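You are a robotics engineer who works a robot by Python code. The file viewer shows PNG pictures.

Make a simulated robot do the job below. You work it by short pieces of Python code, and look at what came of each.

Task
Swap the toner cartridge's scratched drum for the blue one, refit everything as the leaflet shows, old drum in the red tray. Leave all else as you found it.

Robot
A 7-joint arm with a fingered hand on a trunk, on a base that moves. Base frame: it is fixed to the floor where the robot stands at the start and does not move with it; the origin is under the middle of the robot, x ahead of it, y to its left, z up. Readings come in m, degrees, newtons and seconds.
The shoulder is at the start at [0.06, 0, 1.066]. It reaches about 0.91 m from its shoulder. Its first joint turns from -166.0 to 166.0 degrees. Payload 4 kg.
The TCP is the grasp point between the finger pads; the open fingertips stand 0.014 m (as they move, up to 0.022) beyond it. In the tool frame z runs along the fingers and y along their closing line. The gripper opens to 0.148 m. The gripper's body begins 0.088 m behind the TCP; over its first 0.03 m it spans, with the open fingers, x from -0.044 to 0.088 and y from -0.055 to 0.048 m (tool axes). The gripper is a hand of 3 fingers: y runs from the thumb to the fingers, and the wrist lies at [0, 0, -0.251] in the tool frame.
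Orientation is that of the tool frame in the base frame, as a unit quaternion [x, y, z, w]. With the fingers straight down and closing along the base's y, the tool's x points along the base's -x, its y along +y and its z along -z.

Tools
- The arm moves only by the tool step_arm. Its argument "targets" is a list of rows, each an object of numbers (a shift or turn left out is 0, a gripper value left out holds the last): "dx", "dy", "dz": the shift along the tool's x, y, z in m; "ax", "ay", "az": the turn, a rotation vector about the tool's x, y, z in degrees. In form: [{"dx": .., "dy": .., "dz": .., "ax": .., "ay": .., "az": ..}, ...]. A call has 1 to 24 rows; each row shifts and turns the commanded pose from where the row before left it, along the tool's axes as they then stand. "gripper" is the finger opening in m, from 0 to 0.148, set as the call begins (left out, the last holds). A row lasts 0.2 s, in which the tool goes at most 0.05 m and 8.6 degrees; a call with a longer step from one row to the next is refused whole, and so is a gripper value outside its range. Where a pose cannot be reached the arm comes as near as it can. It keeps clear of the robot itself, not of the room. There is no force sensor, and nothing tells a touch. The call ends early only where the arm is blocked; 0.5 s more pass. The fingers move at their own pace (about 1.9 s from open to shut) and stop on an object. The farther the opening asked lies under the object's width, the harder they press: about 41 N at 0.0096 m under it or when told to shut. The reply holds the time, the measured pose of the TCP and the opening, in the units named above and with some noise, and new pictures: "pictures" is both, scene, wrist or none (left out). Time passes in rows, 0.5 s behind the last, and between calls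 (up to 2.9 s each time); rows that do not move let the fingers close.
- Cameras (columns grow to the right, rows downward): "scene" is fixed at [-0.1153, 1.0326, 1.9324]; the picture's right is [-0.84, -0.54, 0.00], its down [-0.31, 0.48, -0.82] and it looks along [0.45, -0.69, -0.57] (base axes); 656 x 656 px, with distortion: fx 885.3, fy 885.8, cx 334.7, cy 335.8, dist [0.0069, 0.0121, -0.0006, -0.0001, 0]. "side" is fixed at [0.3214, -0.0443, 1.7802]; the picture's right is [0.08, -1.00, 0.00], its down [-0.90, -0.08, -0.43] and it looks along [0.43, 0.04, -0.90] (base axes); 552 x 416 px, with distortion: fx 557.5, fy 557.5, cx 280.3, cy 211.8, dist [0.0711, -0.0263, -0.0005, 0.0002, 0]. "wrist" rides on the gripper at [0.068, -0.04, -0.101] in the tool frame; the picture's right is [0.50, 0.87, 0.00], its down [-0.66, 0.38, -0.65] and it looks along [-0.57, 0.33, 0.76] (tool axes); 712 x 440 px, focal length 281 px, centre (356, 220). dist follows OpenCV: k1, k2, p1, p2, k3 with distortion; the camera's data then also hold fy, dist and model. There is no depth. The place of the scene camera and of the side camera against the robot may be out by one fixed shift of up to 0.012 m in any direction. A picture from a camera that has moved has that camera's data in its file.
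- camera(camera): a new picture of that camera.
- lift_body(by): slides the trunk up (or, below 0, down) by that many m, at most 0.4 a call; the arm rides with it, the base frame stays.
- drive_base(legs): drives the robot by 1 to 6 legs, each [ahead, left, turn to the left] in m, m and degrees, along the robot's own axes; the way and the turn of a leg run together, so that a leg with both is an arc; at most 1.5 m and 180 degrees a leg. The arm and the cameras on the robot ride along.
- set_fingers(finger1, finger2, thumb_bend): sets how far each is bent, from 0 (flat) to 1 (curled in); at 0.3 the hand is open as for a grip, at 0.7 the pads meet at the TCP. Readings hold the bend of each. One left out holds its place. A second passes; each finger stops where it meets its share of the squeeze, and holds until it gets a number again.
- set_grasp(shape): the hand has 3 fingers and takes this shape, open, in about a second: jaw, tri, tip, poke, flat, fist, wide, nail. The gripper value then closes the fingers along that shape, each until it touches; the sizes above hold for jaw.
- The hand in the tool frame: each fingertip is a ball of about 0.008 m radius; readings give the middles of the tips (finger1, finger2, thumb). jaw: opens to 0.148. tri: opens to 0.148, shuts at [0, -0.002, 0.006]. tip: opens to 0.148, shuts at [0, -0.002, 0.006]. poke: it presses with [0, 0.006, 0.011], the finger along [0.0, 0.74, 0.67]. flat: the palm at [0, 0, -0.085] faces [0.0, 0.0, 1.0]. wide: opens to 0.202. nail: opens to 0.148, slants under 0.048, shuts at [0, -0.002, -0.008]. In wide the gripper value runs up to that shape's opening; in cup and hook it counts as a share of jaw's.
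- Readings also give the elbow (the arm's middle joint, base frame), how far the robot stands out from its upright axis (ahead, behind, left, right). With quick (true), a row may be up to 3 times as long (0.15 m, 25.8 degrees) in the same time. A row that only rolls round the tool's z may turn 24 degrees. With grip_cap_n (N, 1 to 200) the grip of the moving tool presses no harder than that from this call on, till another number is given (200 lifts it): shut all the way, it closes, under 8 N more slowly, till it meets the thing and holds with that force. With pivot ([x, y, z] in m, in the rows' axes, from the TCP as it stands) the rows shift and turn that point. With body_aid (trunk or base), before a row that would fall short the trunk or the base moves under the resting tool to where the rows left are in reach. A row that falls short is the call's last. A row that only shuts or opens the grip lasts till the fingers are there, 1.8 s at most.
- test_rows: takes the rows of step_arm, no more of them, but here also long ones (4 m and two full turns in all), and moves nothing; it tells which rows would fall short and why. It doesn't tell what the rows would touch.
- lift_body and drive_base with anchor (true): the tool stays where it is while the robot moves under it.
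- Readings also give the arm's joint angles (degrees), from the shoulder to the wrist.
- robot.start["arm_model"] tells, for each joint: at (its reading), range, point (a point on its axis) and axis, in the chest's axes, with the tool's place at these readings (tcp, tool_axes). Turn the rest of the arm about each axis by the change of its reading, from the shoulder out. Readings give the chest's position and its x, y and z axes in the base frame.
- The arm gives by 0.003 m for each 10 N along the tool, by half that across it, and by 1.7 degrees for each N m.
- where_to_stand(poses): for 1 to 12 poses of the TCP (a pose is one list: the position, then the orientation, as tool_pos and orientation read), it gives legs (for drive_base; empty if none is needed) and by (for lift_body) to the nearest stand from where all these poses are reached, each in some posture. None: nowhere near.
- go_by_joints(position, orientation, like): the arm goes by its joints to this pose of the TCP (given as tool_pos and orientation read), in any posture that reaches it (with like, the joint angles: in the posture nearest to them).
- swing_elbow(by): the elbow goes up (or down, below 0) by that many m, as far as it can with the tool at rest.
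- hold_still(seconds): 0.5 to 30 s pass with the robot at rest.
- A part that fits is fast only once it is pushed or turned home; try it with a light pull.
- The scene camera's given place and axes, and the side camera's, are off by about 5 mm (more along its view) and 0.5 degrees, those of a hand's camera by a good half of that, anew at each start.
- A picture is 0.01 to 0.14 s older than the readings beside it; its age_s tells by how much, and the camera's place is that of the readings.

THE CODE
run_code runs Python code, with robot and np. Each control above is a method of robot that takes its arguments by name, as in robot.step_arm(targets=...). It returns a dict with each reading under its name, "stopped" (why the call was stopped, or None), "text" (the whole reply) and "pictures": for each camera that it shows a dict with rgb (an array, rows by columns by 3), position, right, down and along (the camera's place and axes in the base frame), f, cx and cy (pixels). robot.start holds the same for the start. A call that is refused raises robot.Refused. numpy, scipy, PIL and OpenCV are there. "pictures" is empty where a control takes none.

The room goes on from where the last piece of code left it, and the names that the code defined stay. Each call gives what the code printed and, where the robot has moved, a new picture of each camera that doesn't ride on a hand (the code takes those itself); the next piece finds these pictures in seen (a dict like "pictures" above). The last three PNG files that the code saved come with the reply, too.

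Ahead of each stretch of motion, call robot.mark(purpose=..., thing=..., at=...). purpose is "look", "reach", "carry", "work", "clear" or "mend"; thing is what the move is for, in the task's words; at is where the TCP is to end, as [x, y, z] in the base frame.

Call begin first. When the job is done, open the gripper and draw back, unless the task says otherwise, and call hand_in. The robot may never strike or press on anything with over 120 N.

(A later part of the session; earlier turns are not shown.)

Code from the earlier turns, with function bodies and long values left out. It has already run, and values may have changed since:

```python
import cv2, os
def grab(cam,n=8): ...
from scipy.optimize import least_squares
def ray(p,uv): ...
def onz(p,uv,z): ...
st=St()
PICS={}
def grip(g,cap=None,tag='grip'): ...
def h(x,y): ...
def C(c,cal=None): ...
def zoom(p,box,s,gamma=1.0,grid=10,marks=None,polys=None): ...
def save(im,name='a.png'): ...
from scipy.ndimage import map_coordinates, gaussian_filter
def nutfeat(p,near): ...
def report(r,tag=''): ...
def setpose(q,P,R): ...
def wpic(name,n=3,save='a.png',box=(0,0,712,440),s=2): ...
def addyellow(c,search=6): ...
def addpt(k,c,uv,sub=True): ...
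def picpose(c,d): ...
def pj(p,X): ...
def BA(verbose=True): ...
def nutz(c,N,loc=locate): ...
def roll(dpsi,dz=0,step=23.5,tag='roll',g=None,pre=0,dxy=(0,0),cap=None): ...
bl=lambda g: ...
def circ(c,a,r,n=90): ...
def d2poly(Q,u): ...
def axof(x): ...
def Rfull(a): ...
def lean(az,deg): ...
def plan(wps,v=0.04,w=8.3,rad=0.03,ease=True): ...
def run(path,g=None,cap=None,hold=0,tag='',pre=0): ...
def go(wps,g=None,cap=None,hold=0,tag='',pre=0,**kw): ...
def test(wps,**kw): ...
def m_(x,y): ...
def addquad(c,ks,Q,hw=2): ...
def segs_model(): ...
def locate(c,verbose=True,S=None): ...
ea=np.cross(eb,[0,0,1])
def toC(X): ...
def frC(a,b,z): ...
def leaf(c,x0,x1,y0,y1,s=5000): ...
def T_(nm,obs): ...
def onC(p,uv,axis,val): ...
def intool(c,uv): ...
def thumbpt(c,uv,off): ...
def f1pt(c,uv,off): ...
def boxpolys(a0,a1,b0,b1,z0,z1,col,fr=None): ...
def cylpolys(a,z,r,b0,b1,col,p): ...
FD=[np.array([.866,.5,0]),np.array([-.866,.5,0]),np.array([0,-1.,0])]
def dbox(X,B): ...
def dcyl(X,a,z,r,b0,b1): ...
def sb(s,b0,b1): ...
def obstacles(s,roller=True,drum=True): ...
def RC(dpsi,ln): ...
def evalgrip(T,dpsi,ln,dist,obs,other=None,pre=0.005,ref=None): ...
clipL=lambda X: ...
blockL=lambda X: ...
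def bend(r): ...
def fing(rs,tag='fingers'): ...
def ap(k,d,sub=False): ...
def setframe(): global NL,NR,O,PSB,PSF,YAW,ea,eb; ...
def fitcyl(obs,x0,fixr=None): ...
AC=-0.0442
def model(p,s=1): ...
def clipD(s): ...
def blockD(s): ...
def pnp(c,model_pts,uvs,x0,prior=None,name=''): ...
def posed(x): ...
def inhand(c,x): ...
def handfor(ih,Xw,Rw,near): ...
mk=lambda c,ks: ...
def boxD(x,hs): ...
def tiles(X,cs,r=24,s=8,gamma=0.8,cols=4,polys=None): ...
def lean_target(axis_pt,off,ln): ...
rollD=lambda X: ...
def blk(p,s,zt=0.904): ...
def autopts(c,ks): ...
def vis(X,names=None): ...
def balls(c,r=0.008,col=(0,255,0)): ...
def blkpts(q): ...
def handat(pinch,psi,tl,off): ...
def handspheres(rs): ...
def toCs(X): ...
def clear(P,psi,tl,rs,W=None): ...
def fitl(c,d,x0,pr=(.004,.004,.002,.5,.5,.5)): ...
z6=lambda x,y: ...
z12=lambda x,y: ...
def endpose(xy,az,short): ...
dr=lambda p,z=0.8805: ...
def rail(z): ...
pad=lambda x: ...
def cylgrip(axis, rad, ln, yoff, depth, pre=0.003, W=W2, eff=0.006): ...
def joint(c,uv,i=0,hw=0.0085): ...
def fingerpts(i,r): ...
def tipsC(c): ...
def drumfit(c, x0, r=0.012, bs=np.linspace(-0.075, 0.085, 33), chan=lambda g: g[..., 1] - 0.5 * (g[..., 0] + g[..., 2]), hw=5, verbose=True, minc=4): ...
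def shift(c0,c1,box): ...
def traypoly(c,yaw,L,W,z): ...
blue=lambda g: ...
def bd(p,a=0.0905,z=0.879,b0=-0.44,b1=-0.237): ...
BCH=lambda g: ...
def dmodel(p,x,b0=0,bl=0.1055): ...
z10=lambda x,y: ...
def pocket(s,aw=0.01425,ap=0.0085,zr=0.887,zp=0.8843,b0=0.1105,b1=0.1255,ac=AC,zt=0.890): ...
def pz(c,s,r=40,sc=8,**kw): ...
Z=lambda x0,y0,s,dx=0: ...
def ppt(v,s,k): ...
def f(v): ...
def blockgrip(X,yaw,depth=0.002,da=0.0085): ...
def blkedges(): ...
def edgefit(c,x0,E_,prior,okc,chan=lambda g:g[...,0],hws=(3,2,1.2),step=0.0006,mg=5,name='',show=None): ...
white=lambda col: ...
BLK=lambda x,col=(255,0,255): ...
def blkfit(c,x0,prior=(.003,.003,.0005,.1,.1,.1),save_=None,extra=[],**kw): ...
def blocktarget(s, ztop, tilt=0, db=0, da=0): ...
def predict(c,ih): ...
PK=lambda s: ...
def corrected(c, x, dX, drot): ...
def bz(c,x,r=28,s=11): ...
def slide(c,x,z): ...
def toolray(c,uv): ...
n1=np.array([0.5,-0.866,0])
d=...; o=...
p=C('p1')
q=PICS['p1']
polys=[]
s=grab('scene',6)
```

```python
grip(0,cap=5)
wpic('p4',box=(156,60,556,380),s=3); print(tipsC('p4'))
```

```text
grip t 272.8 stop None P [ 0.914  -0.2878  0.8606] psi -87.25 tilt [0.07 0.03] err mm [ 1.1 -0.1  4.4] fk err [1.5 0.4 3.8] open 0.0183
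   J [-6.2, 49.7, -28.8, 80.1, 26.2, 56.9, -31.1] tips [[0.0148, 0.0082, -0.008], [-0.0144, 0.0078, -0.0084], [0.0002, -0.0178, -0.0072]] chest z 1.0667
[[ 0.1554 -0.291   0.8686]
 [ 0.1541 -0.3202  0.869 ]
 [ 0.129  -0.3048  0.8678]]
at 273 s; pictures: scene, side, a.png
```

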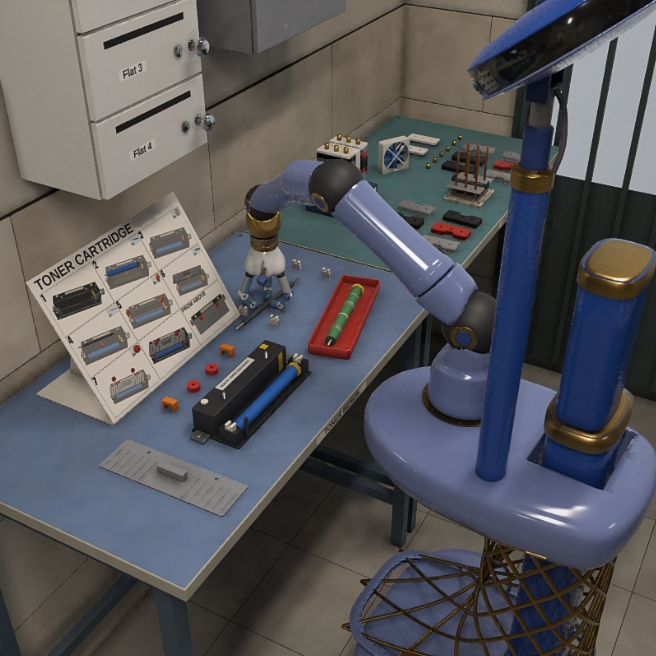

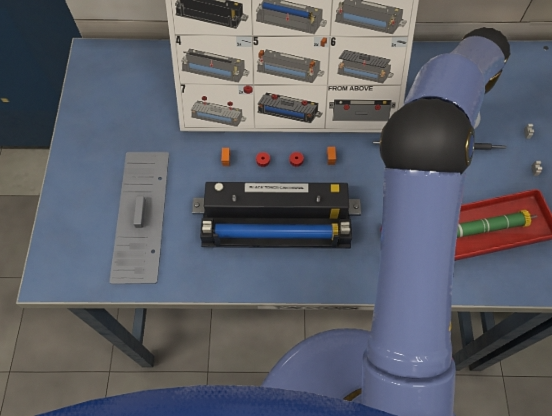

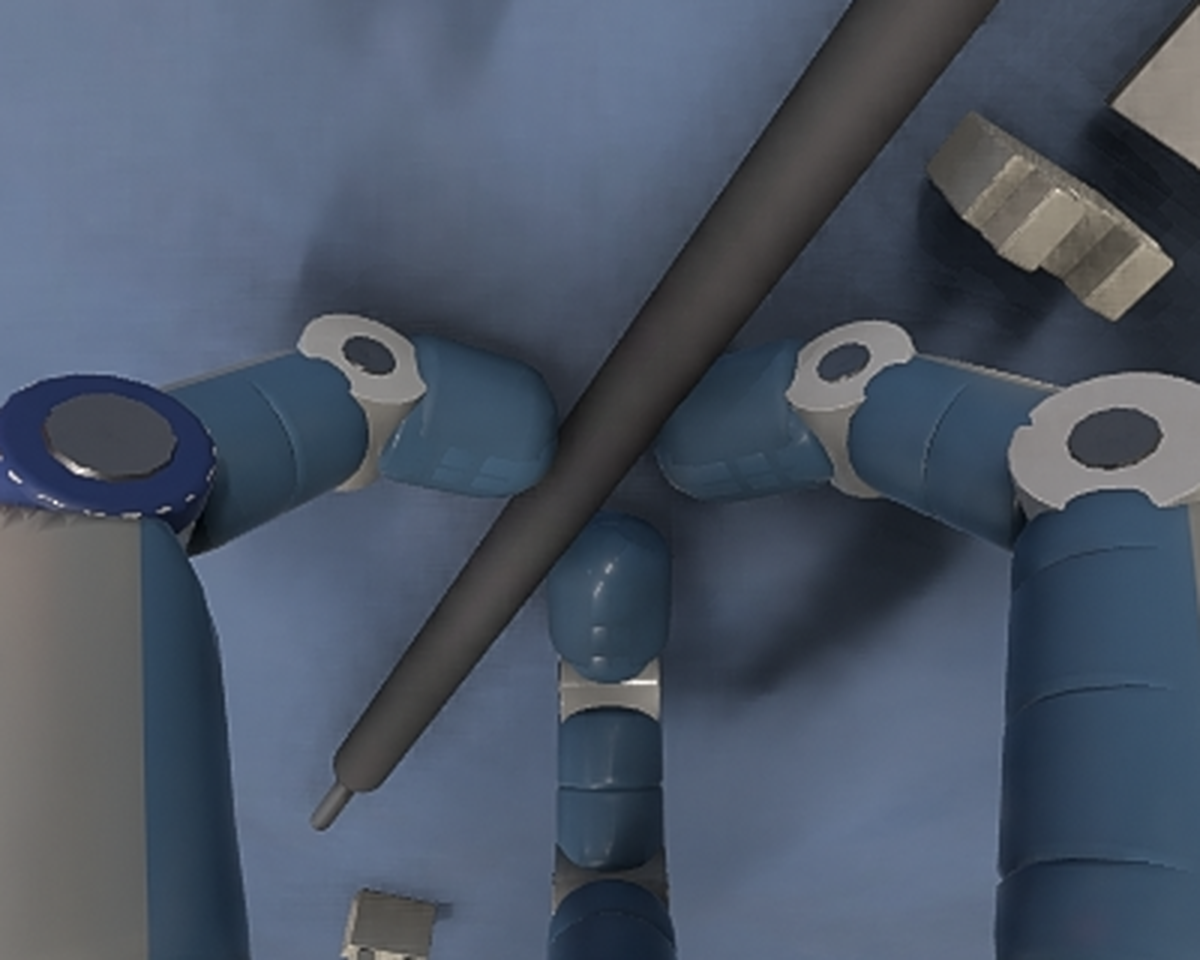

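```python
robot.mark(purpose='carry',thing='black roller',at=list(map(float,frC(AC+0.004,0,0.935))))
run([np.r_[st.P+[0,0,0.004],st.psi],np.r_[st.P+[0,0,0.012],st.psi]],pre=1)
wpic('p5',box=(156,60,556,380),s=3); print(tipsC('p5'))
def rollerih(c,x0=None,verbose=True,hw=5):
    # roller axis in the tool frame: (y,z,dy/dx,dz/dx) from its two outlines, and the x of its far end
    p=C(c);q=PICS[c];g=q['rgb'].astype(np.float32);g=g[...,0]-g[...,2]
    o=q['R'].T@(p['position']-q['P']);xs=np.r_[np.linspace(-0.085,-0.028,20),np.linspace(0.028,0.085,20)];x=np.array(x0 if x0 is not None else [-0.0048,-0.0055,0,0],float);r=0.006
    def outl(x):
        A=np.c_[xs,x[0]+x[2]*xs,x[1]+x[3]*xs];t=np.array([1,x[2],x[3]]);t/=np.linalg.norm(t);v=o-A;v-=np.outer(v@t,t);D=np.linalg.norm(v,axis=1,keepdims=True);v/=D;n=np.cross(t,v)
        F=lambda X:pj(p,q['P']+X@q['R'].T)
        return np.vstack([F(A+r*(v*r/D+s*n*np.sqrt(1-(r/D)**2))) for s in (1,-1)]),np.vstack([F(A)]*2),np.vstack([F(A+t*1e-3)-F(A)]*2)
    for w in (hw,2):
        U,Cc,T=outl(x);T/=np.linalg.norm(T,axis=1,keepdims=True);N=np.c_[-T[:,1],T[:,0]];N*=np.sign(((U-Cc)*N).sum(1))[:,None]
        oo=np.arange(-w-2,w+2.01,0.1);Z_=U[:,None]+oo[None,:,None]*N[:,None]
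        v=np.stack([cv2.remap(q['rgb'][...,k].astype(np.float32),Z_[...,0].astype(np.float32),Z_[...,1].astype(np.float32),cv2.INTER_CUBIC) for k in range(3)],-1)
        dv=np.linalg.norm(np.gradient(gaussian_filter(v,(0,5,0)),axis=1)*10,axis=2);i=20+dv[:,20:-20].argmax(1);ok=(dv[np.arange(len(i)),i]>8)&(U[:,1]>3)&(U[:,1]<436)&(i>20)&(i<len(oo)-21);M=U+oo[i][:,None]*N
        res=least_squares(lambda x:((outl(x)[0]-M)*N).sum(1)[ok]/0.3,x,x_scale=[1e-3,1e-3,1e-2,1e-2],loss='cauchy');x=res.x
    if verbose: print(c,'y %.2f z %.2f  yaw %.2f pitch %.2f'%(x[0]*1e3,x[1]*1e3,np.degrees(x[2]),np.degrees(x[3])),'n',ok.sum(),'res',np.median(np.abs(res.fun*.3)).round(2))
    return x
for c in ('p4','p5'): rollerih(c)
print(shift('p4','p5',(255,300,300,345)))
```

```text
(3 rows) t 273.9 stop None P [ 0.9142 -0.2884  0.8713] psi -87.22 tilt [0.03 0.06] err mm [ 1.2 -0.7  3.1] fk err [ 1.9 -0.   2.5] open 0.013
   J [-6.3, 48.8, -29.1, 79.7, 25.7, 58.1, -30.7] tips [[0.0057, 0.0042, -0.0085], [-0.0108, 0.0073, -0.011], [0.0002, -0.0178, -0.0072]] chest z 1.0667
[[ 0.1512 -0.3006  0.8798]
 [ 0.1538 -0.3172  0.8823]
 [ 0.129  -0.3054  0.8785]]
p4 y -4.93 z -4.62  yaw 0.55 pitch 0.33 n 79 res 0.05
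p5 y -5.39 z -1.84  yaw -0.50 pitch -5.92 n 79 res 0.07
[  0.76   -10.7123]
at 274 s; pictures: scene, side, a.png
```

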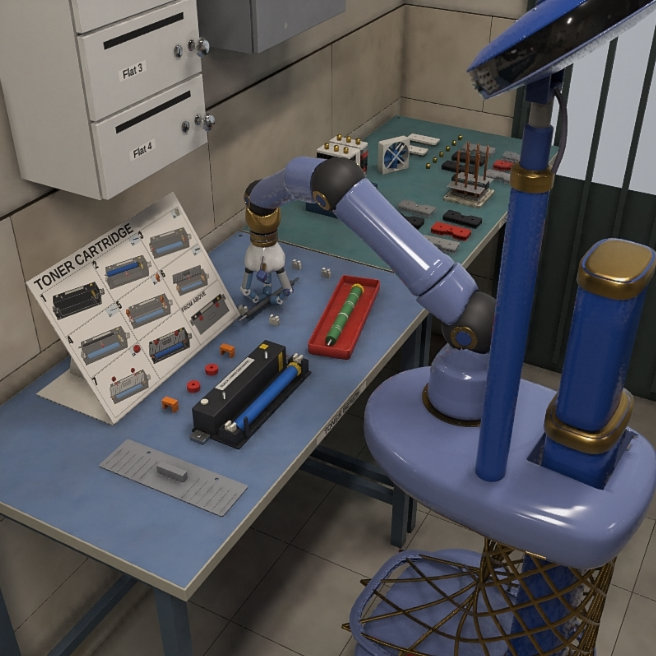

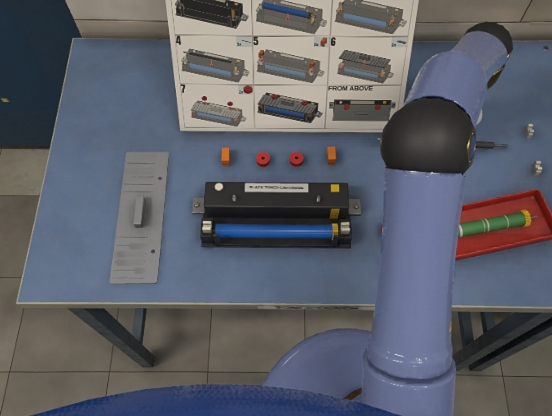

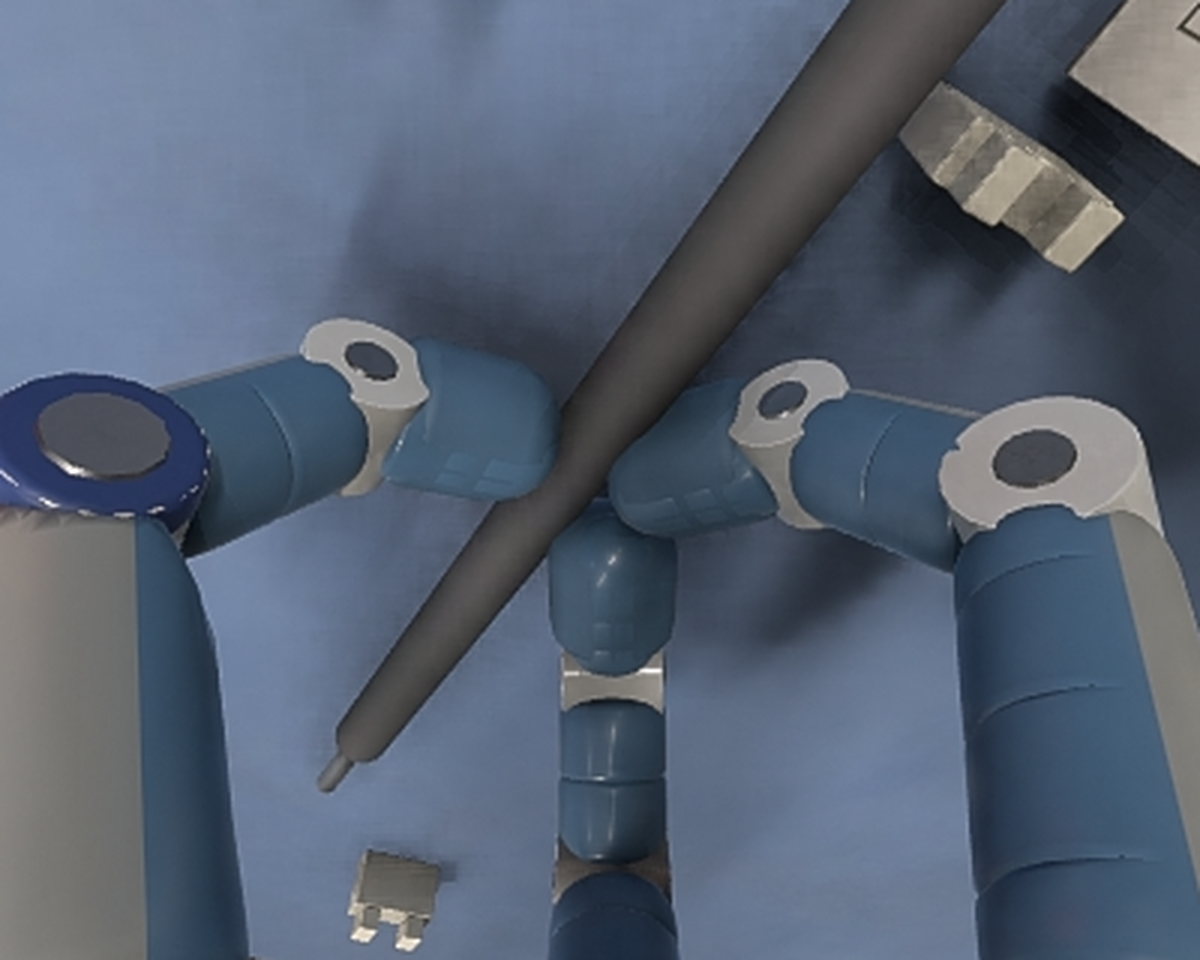

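```python
for c,uv in (('p4',(156+320/3-.5,60+822/3-.5)),('p5',(156+327/3-.5,60+785/3-.5))):
    print(c,toC(onz(C(c),uv,0.866)))
s=grab('scene',6);save(zoom(s,(225,260,315,335),12,0.7,10),'b.png')
d=grab('side',6);save(zoom(d,(350,115,540,185),6,0.7,10),'c.png')
r=robot.camera(camera='wrist');print(r.get('fingertips'),r.get('t'))
wpic('p6',save=None);rollerih('p6')
```

```text
p4 [ 0.1368 -0.4282  0.866 ]
p5 [ 0.1367 -0.4319  0.866 ]
None None
p6 y -5.36 z -1.77  yaw -0.52 pitch -5.95 n 78 res 0.07
at 274 s; pictures: b.png, c.png
```

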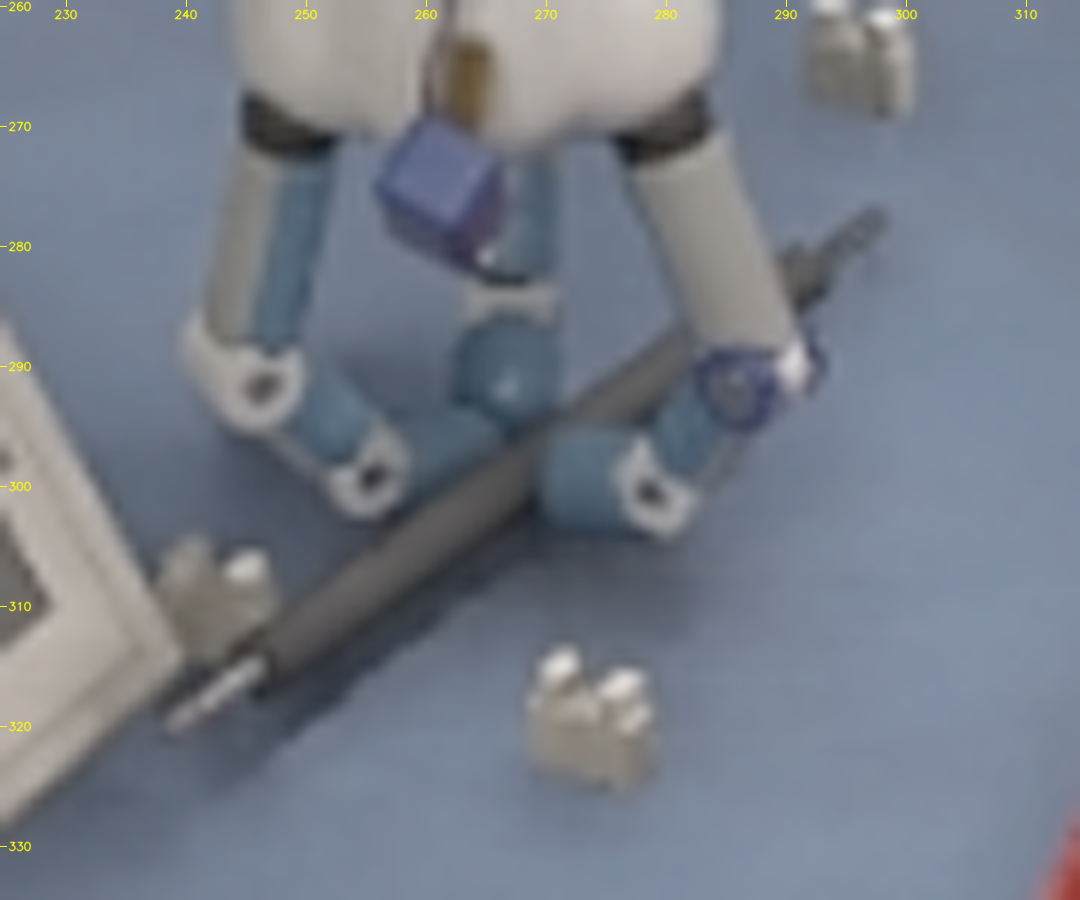

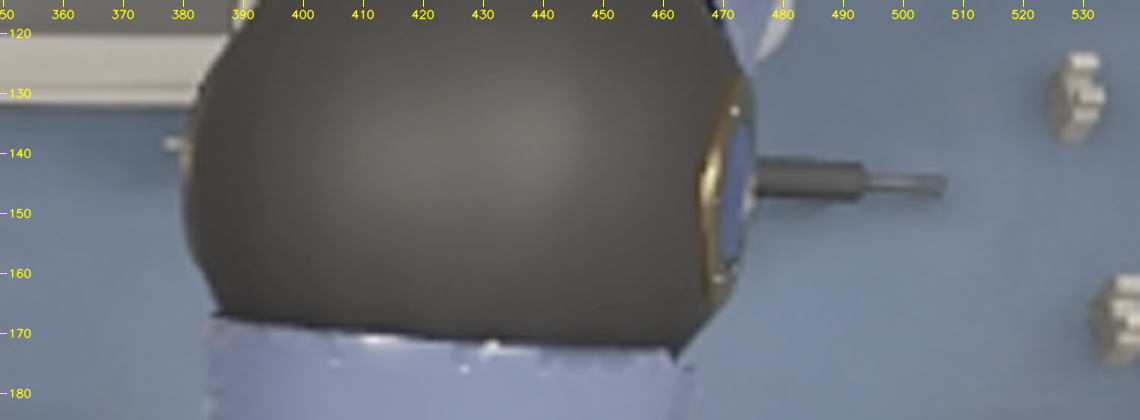

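```python
robot.mark(purpose='mend',thing='black roller',at=list(map(float,frC(0.146,-0.3055,0.8606))))
P0=st.P.copy()
run([np.r_[P0+[0,0,-0.004],st.psi],np.r_[P0+[0,0,-0.0075],st.psi]])
run([np.r_[P0+[0,0,-0.009]-ea*0.0005,st.psi],np.r_[P0+[0,0,-0.0118]-ea*0.001,st.psi]],g=0.027,pre=2)
wpic('p7',box=(156,60,556,380),s=3); print(tipsC('p7'));rollerih('p7')
```

```text
(2 rows) t 274.8 stop None P [ 0.9149 -0.2889  0.864 ] psi -87.24 tilt [0.07 0.04] err mm [ 1.9 -1.2  3.3] fk err [ 2.  -0.8  2.7] open 0.0117
   J [-6.0, 49.4, -28.7, 79.9, 25.9, 57.2, -30.9] tips [[0.0057, 0.0042, -0.0085], [-0.0092, 0.0065, -0.0098], [0.0001, -0.0167, -0.0081]] chest z 1.0667
 (4 rows) t 276.6 stop None P [ 0.9129 -0.2878  0.86  ] psi -87.24 tilt [0.07 0.11] err mm [ 1.  -0.   3.6] fk err [1.8 0.  3.4] open 0.0274
   J [-6.0, 49.5, -28.5, 80.4, 26.0, 56.6, -31.0] tips [[0.019, 0.0111, -0.0086], [-0.0177, 0.0114, -0.0075], [0.0, -0.0218, -0.0082]] chest z 1.0668
[[ 0.1573 -0.2868  0.8686]
 [ 0.1565 -0.3235  0.8674]
 [ 0.1239 -0.3048  0.8681]]
p7 y -4.30 z -5.30  yaw -2.89 pitch 0.44 n 78 res 0.06
at 277 s; pictures: scene, side, a.png
```

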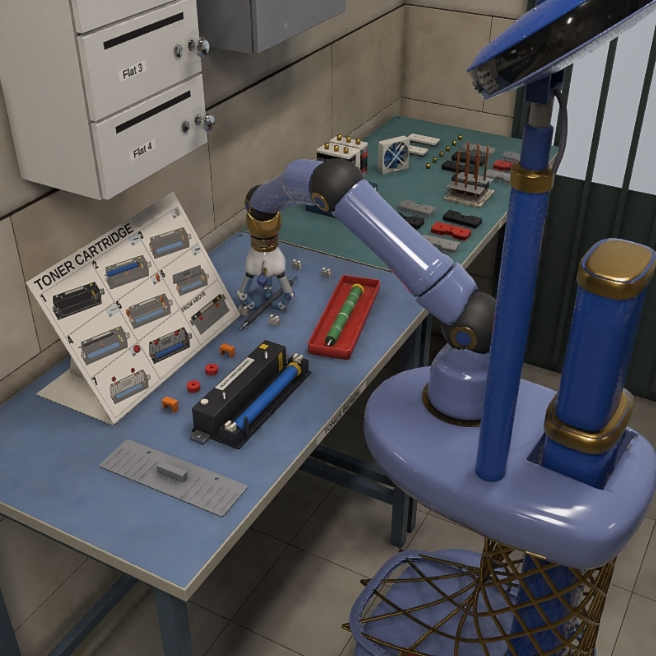

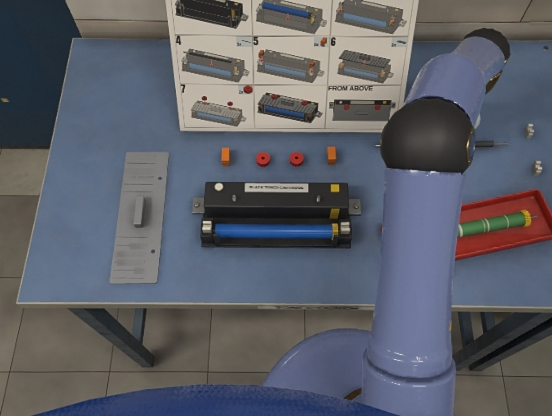

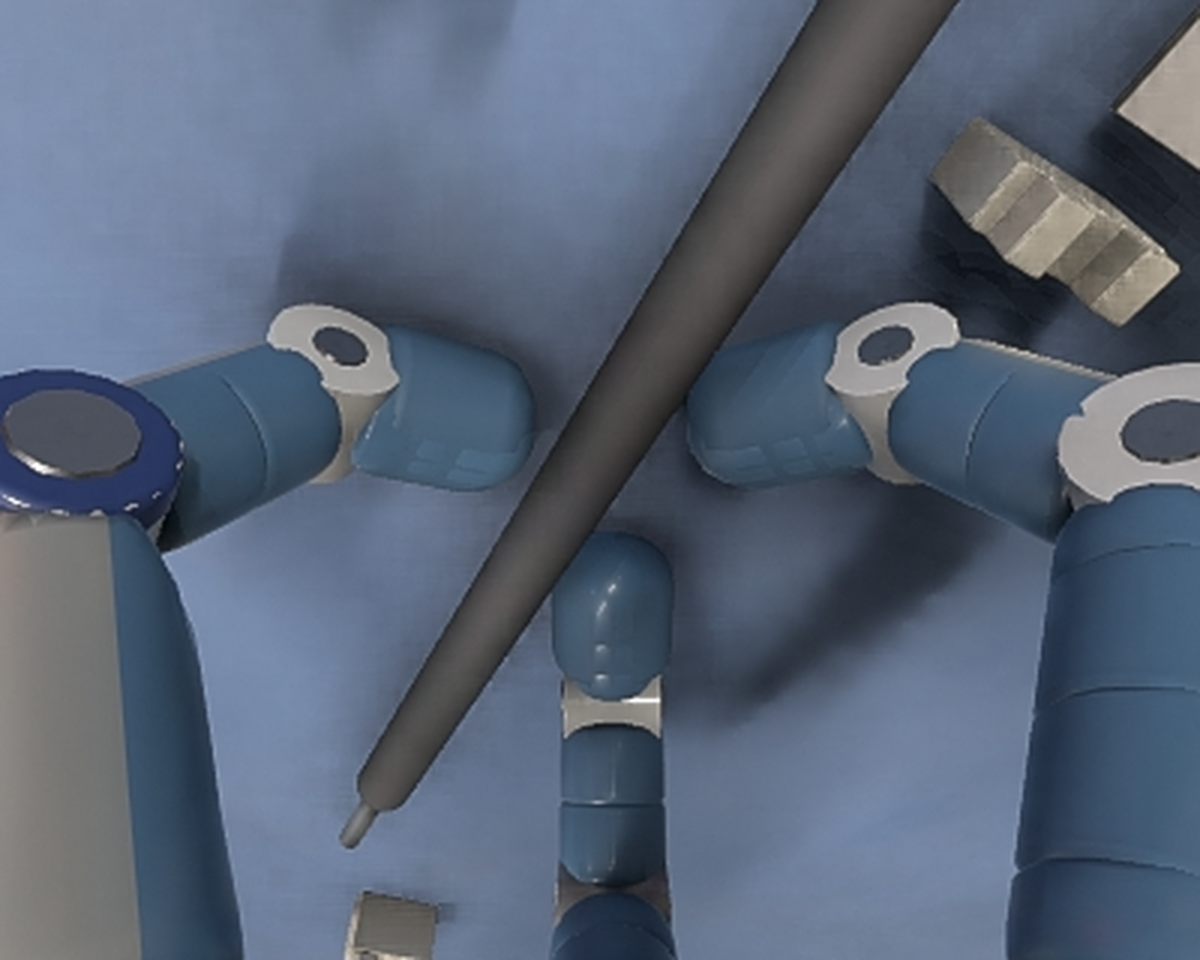

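```python
r=robot.step_arm(targets=[dict(dx=0.0)]*3,gripper=0.015,grip_cap_n=18);st.g=0.015;report(r,'grip')
wpic('p8',box=(156,60,556,380),s=3); print(tipsC('p8'));rollerih('p8')
```

```text
grip t 277.7 stop None P [ 0.9132 -0.2873  0.8587] psi -87.26 tilt [0.08 0.08] err mm [1.3 0.5 2.3] fk err [ 1.1 -0.2  2. ] open 0.0154
   J [-6.0, 49.6, -28.5, 80.5, 26.0, 56.5, -31.1] tips [[0.0066, 0.0066, -0.0118], [-0.0068, 0.0071, -0.0113], [0.0007, -0.0151, -0.0103]] chest z 1.0667
[[ 0.1528 -0.2986  0.8705]
 [ 0.1529 -0.312   0.87  ]
 [ 0.1309 -0.3038  0.8689]]
p8 y -4.01 z -7.75  yaw -0.03 pitch -0.89 n 74 res 0.08
at 278 s; pictures: scene, side, a.png
```

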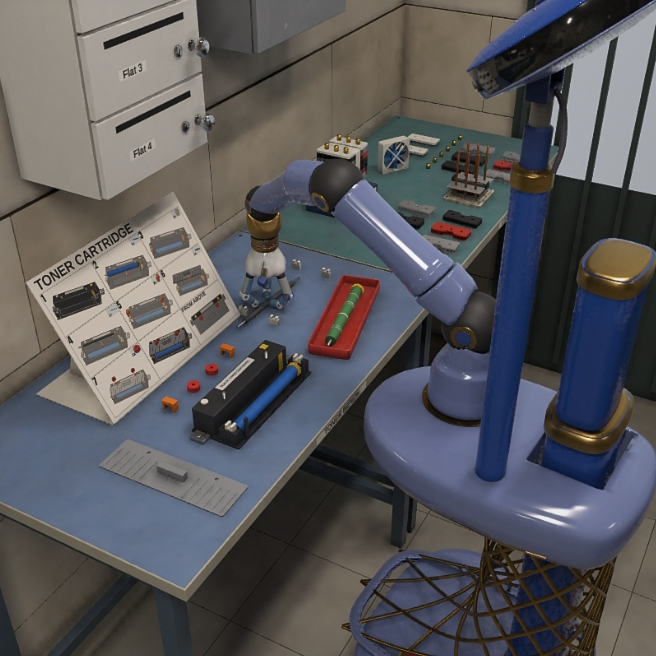

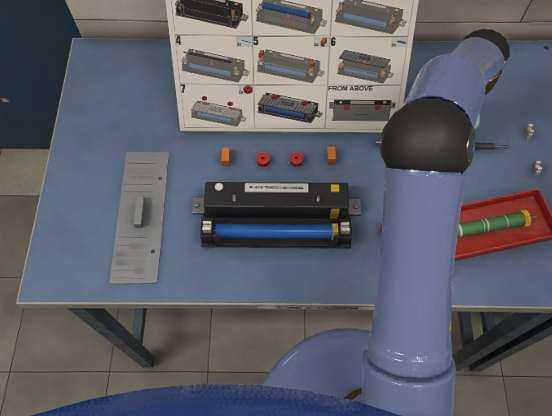

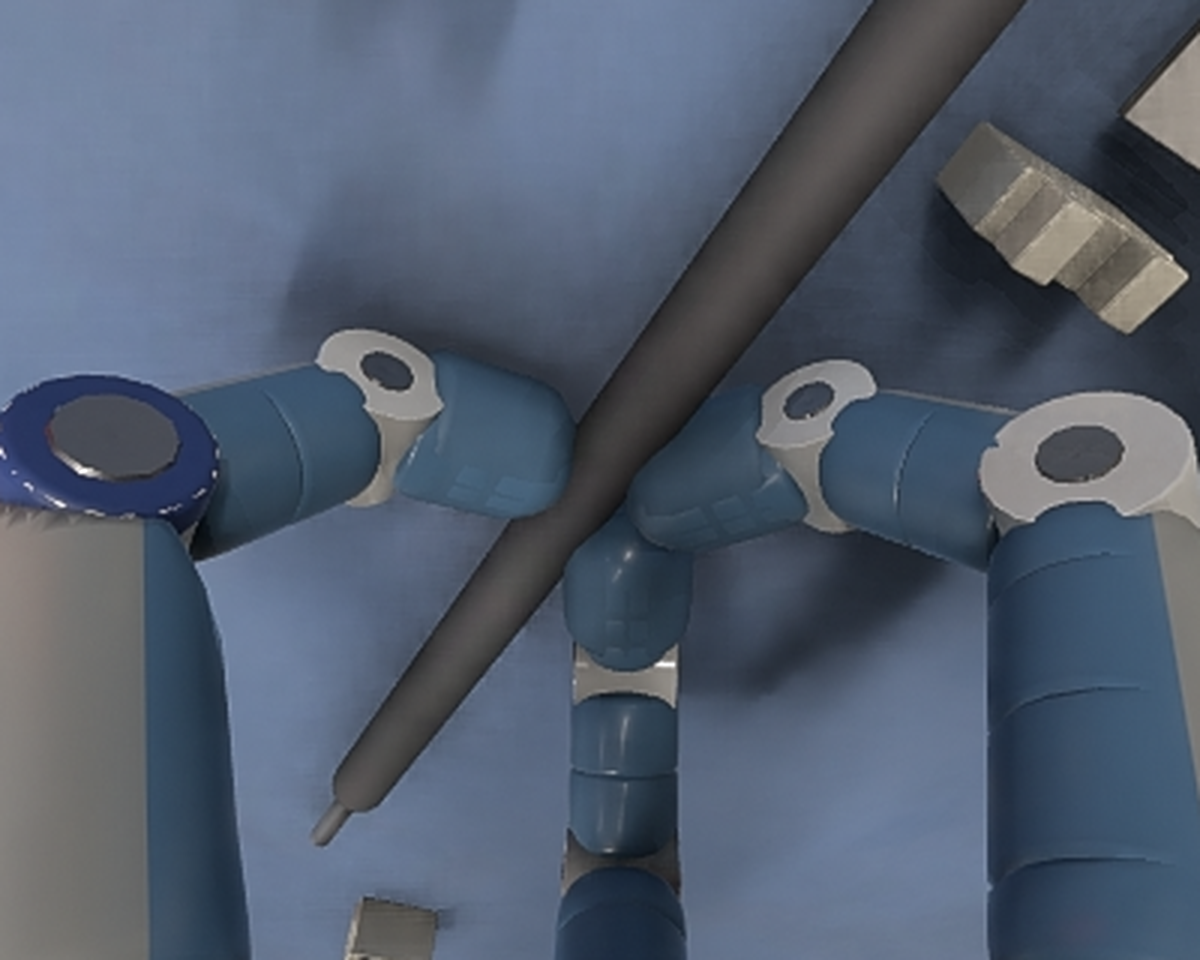

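```python
robot.mark(purpose='carry',thing='black roller',at=list(map(float,frC(AC+0.004,0,0.935))))
run([np.r_[st.P+[0,0,0.003],st.psi],np.r_[st.P+[0,0,0.009],st.psi],np.r_[st.P+[0,0,0.012],st.psi]])
wpic('p9',box=(156,60,556,380),s=3); print(tipsC('p9'));rollerih('p9',[-0.004,-0.0075,0,0])
```

```text
(3 rows) t 278.8 stop None P [ 0.9135 -0.2878  0.8709] psi -87.24 tilt [0.04 0.06] err mm [ 1.6 -0.   2.5] fk err [1.4 0.4 2.6] open 0.0169
   J [-6.2, 48.5, -28.8, 80.1, 25.4, 57.9, -30.6] tips [[0.0109, 0.0068, -0.01], [-0.0117, 0.0079, -0.01], [-0.0006, -0.0163, -0.009]] chest z 1.0667
[[ 0.1534 -0.2948  0.8809]
 [ 0.1538 -0.3174  0.8809]
 [ 0.1299 -0.3056  0.8799]]
p9 y -5.41 z -6.42  yaw -0.96 pitch -0.08 n 67 res 0.09
at 279 s; pictures: scene, side, a.png
```

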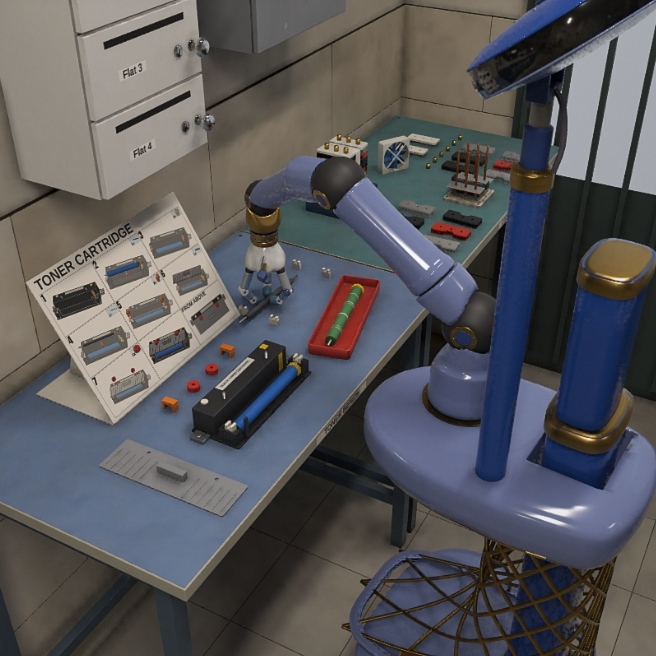

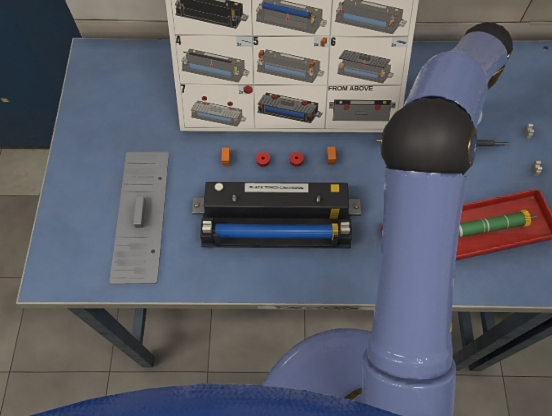

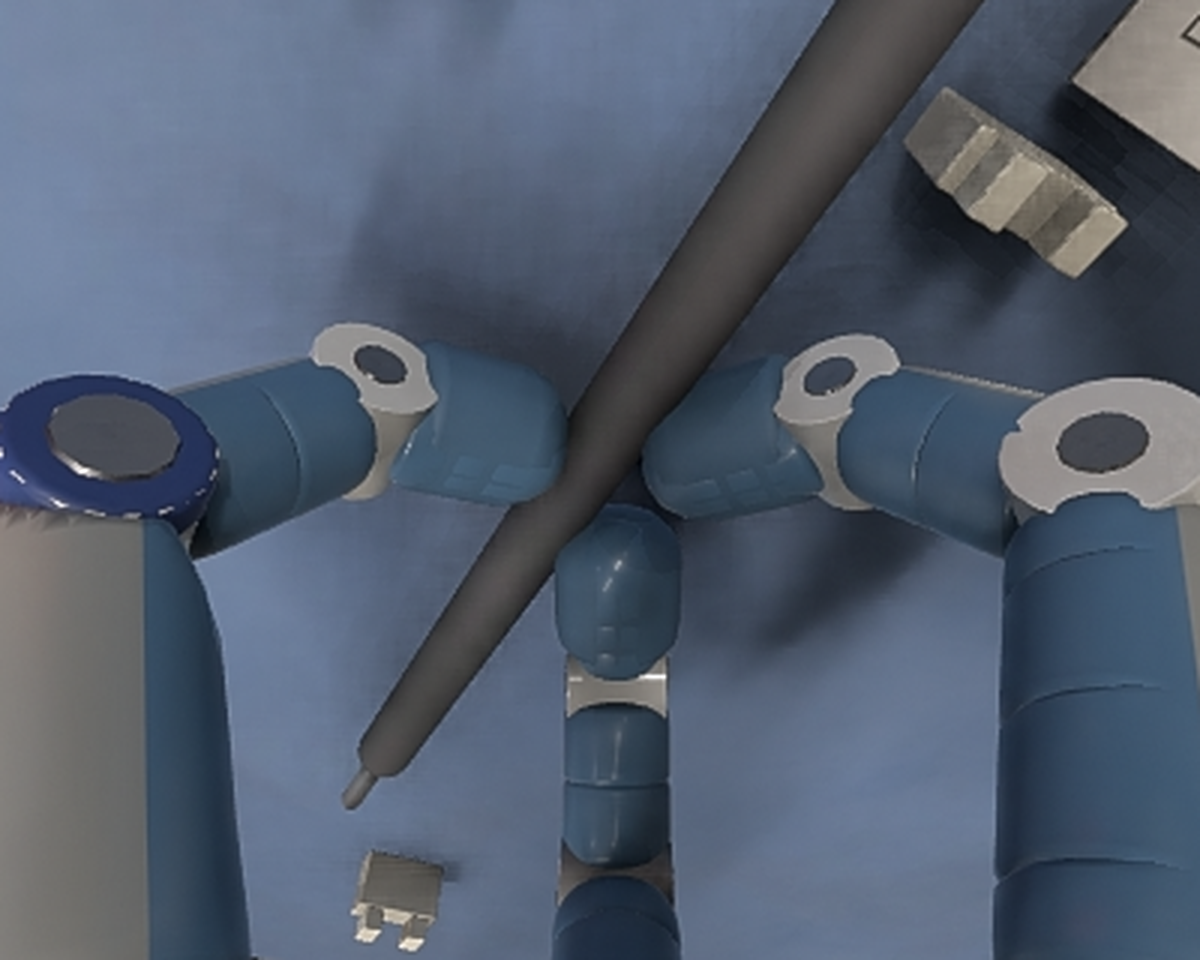

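```python
r=robot.hold_still(seconds=2.0);report(r,'hold')
wpic('p10',box=(156,60,556,380),s=3); rollerih('p10',[-0.005,-0.0065,0,0])
print(shift('p9','p10',(262,285,300,335)),shift('p9','p10',(400,0,500,80)))
```

```text
hold t 280.8 stop None P [ 0.9135 -0.2878  0.8708] psi -87.24 tilt [0.04 0.07] err mm [ 1.6 -0.   2.4] fk err [1.6 0.8 2.6] open 0.0151
   J [-6.2, 48.5, -28.8, 80.1, 25.5, 57.9, -30.6] tips [[0.0126, 0.0074, -0.009], [-0.0113, 0.0078, -0.0097], [0.0, -0.0155, -0.0073]] chest z 1.0667
p10 y -5.20 z -4.81  yaw 0.32 pitch -0.52 n 79 res 0.08
[-4.1304 -1.1593] [ 8.7215 -4.3077]
at 281 s; pictures: scene, side, a.png
```

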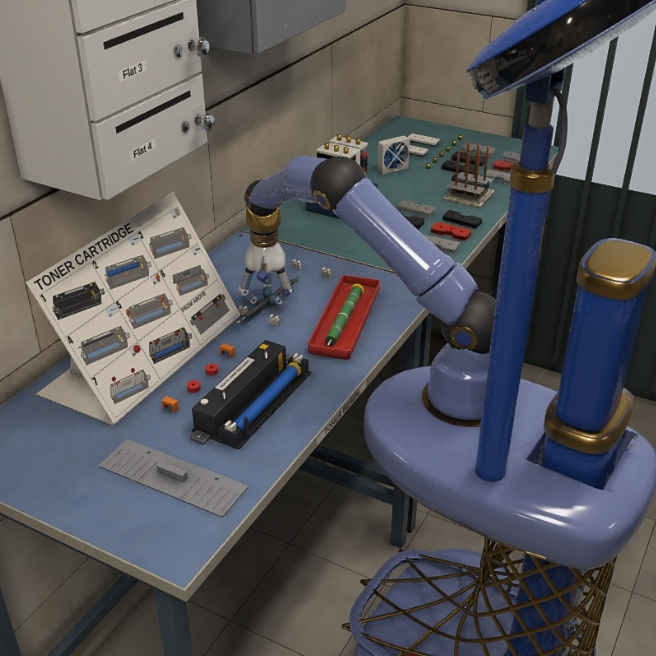

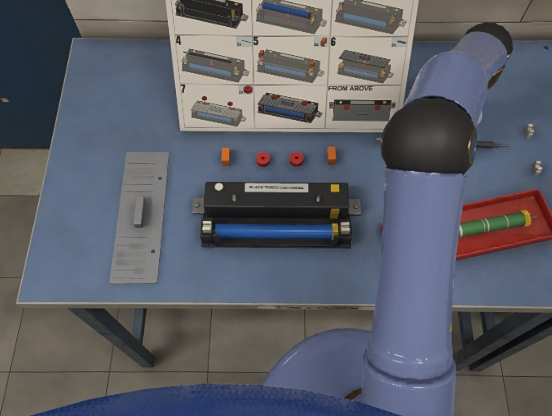

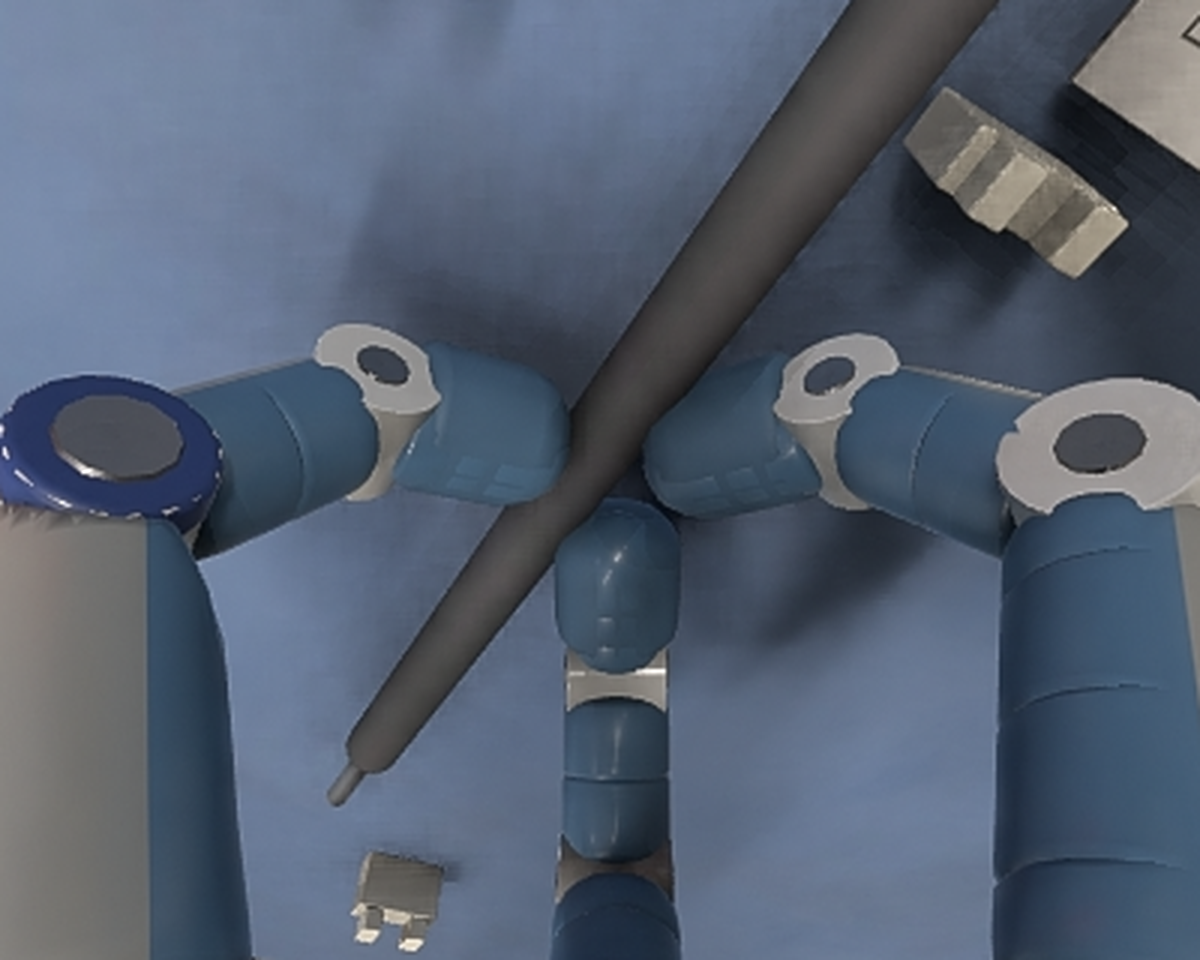

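```python
r=robot.hold_still(seconds=2.0);report(r,'hold')
wpic('p11',box=(156,60,556,380),s=3); rollerih('p11',[-0.005,-0.005,0,0])
print(shift('p10','p11',(262,285,300,335)),shift('p10','p11',(400,0,500,80)))
```

```text
hold t 282.8 stop None P [ 0.9135 -0.2878  0.8708] psi -87.24 tilt [0.04 0.07] err mm [ 1.6 -0.   2.4] fk err [1.6 0.8 2.6] open 0.015
   J [-6.2, 48.5, -28.8, 80.1, 25.5, 57.9, -30.6] tips [[0.0131, 0.0078, -0.0088], [-0.0121, 0.0081, -0.0072], [0.0, -0.0155, -0.0073]] chest z 1.0667
p11 y -4.66 z -3.06  yaw 0.52 pitch -0.33 n 79 res 0.06
[-2.117   2.0505] [ 0.6945 -0.2153]
at 283 s; pictures: scene, side, a.png
```

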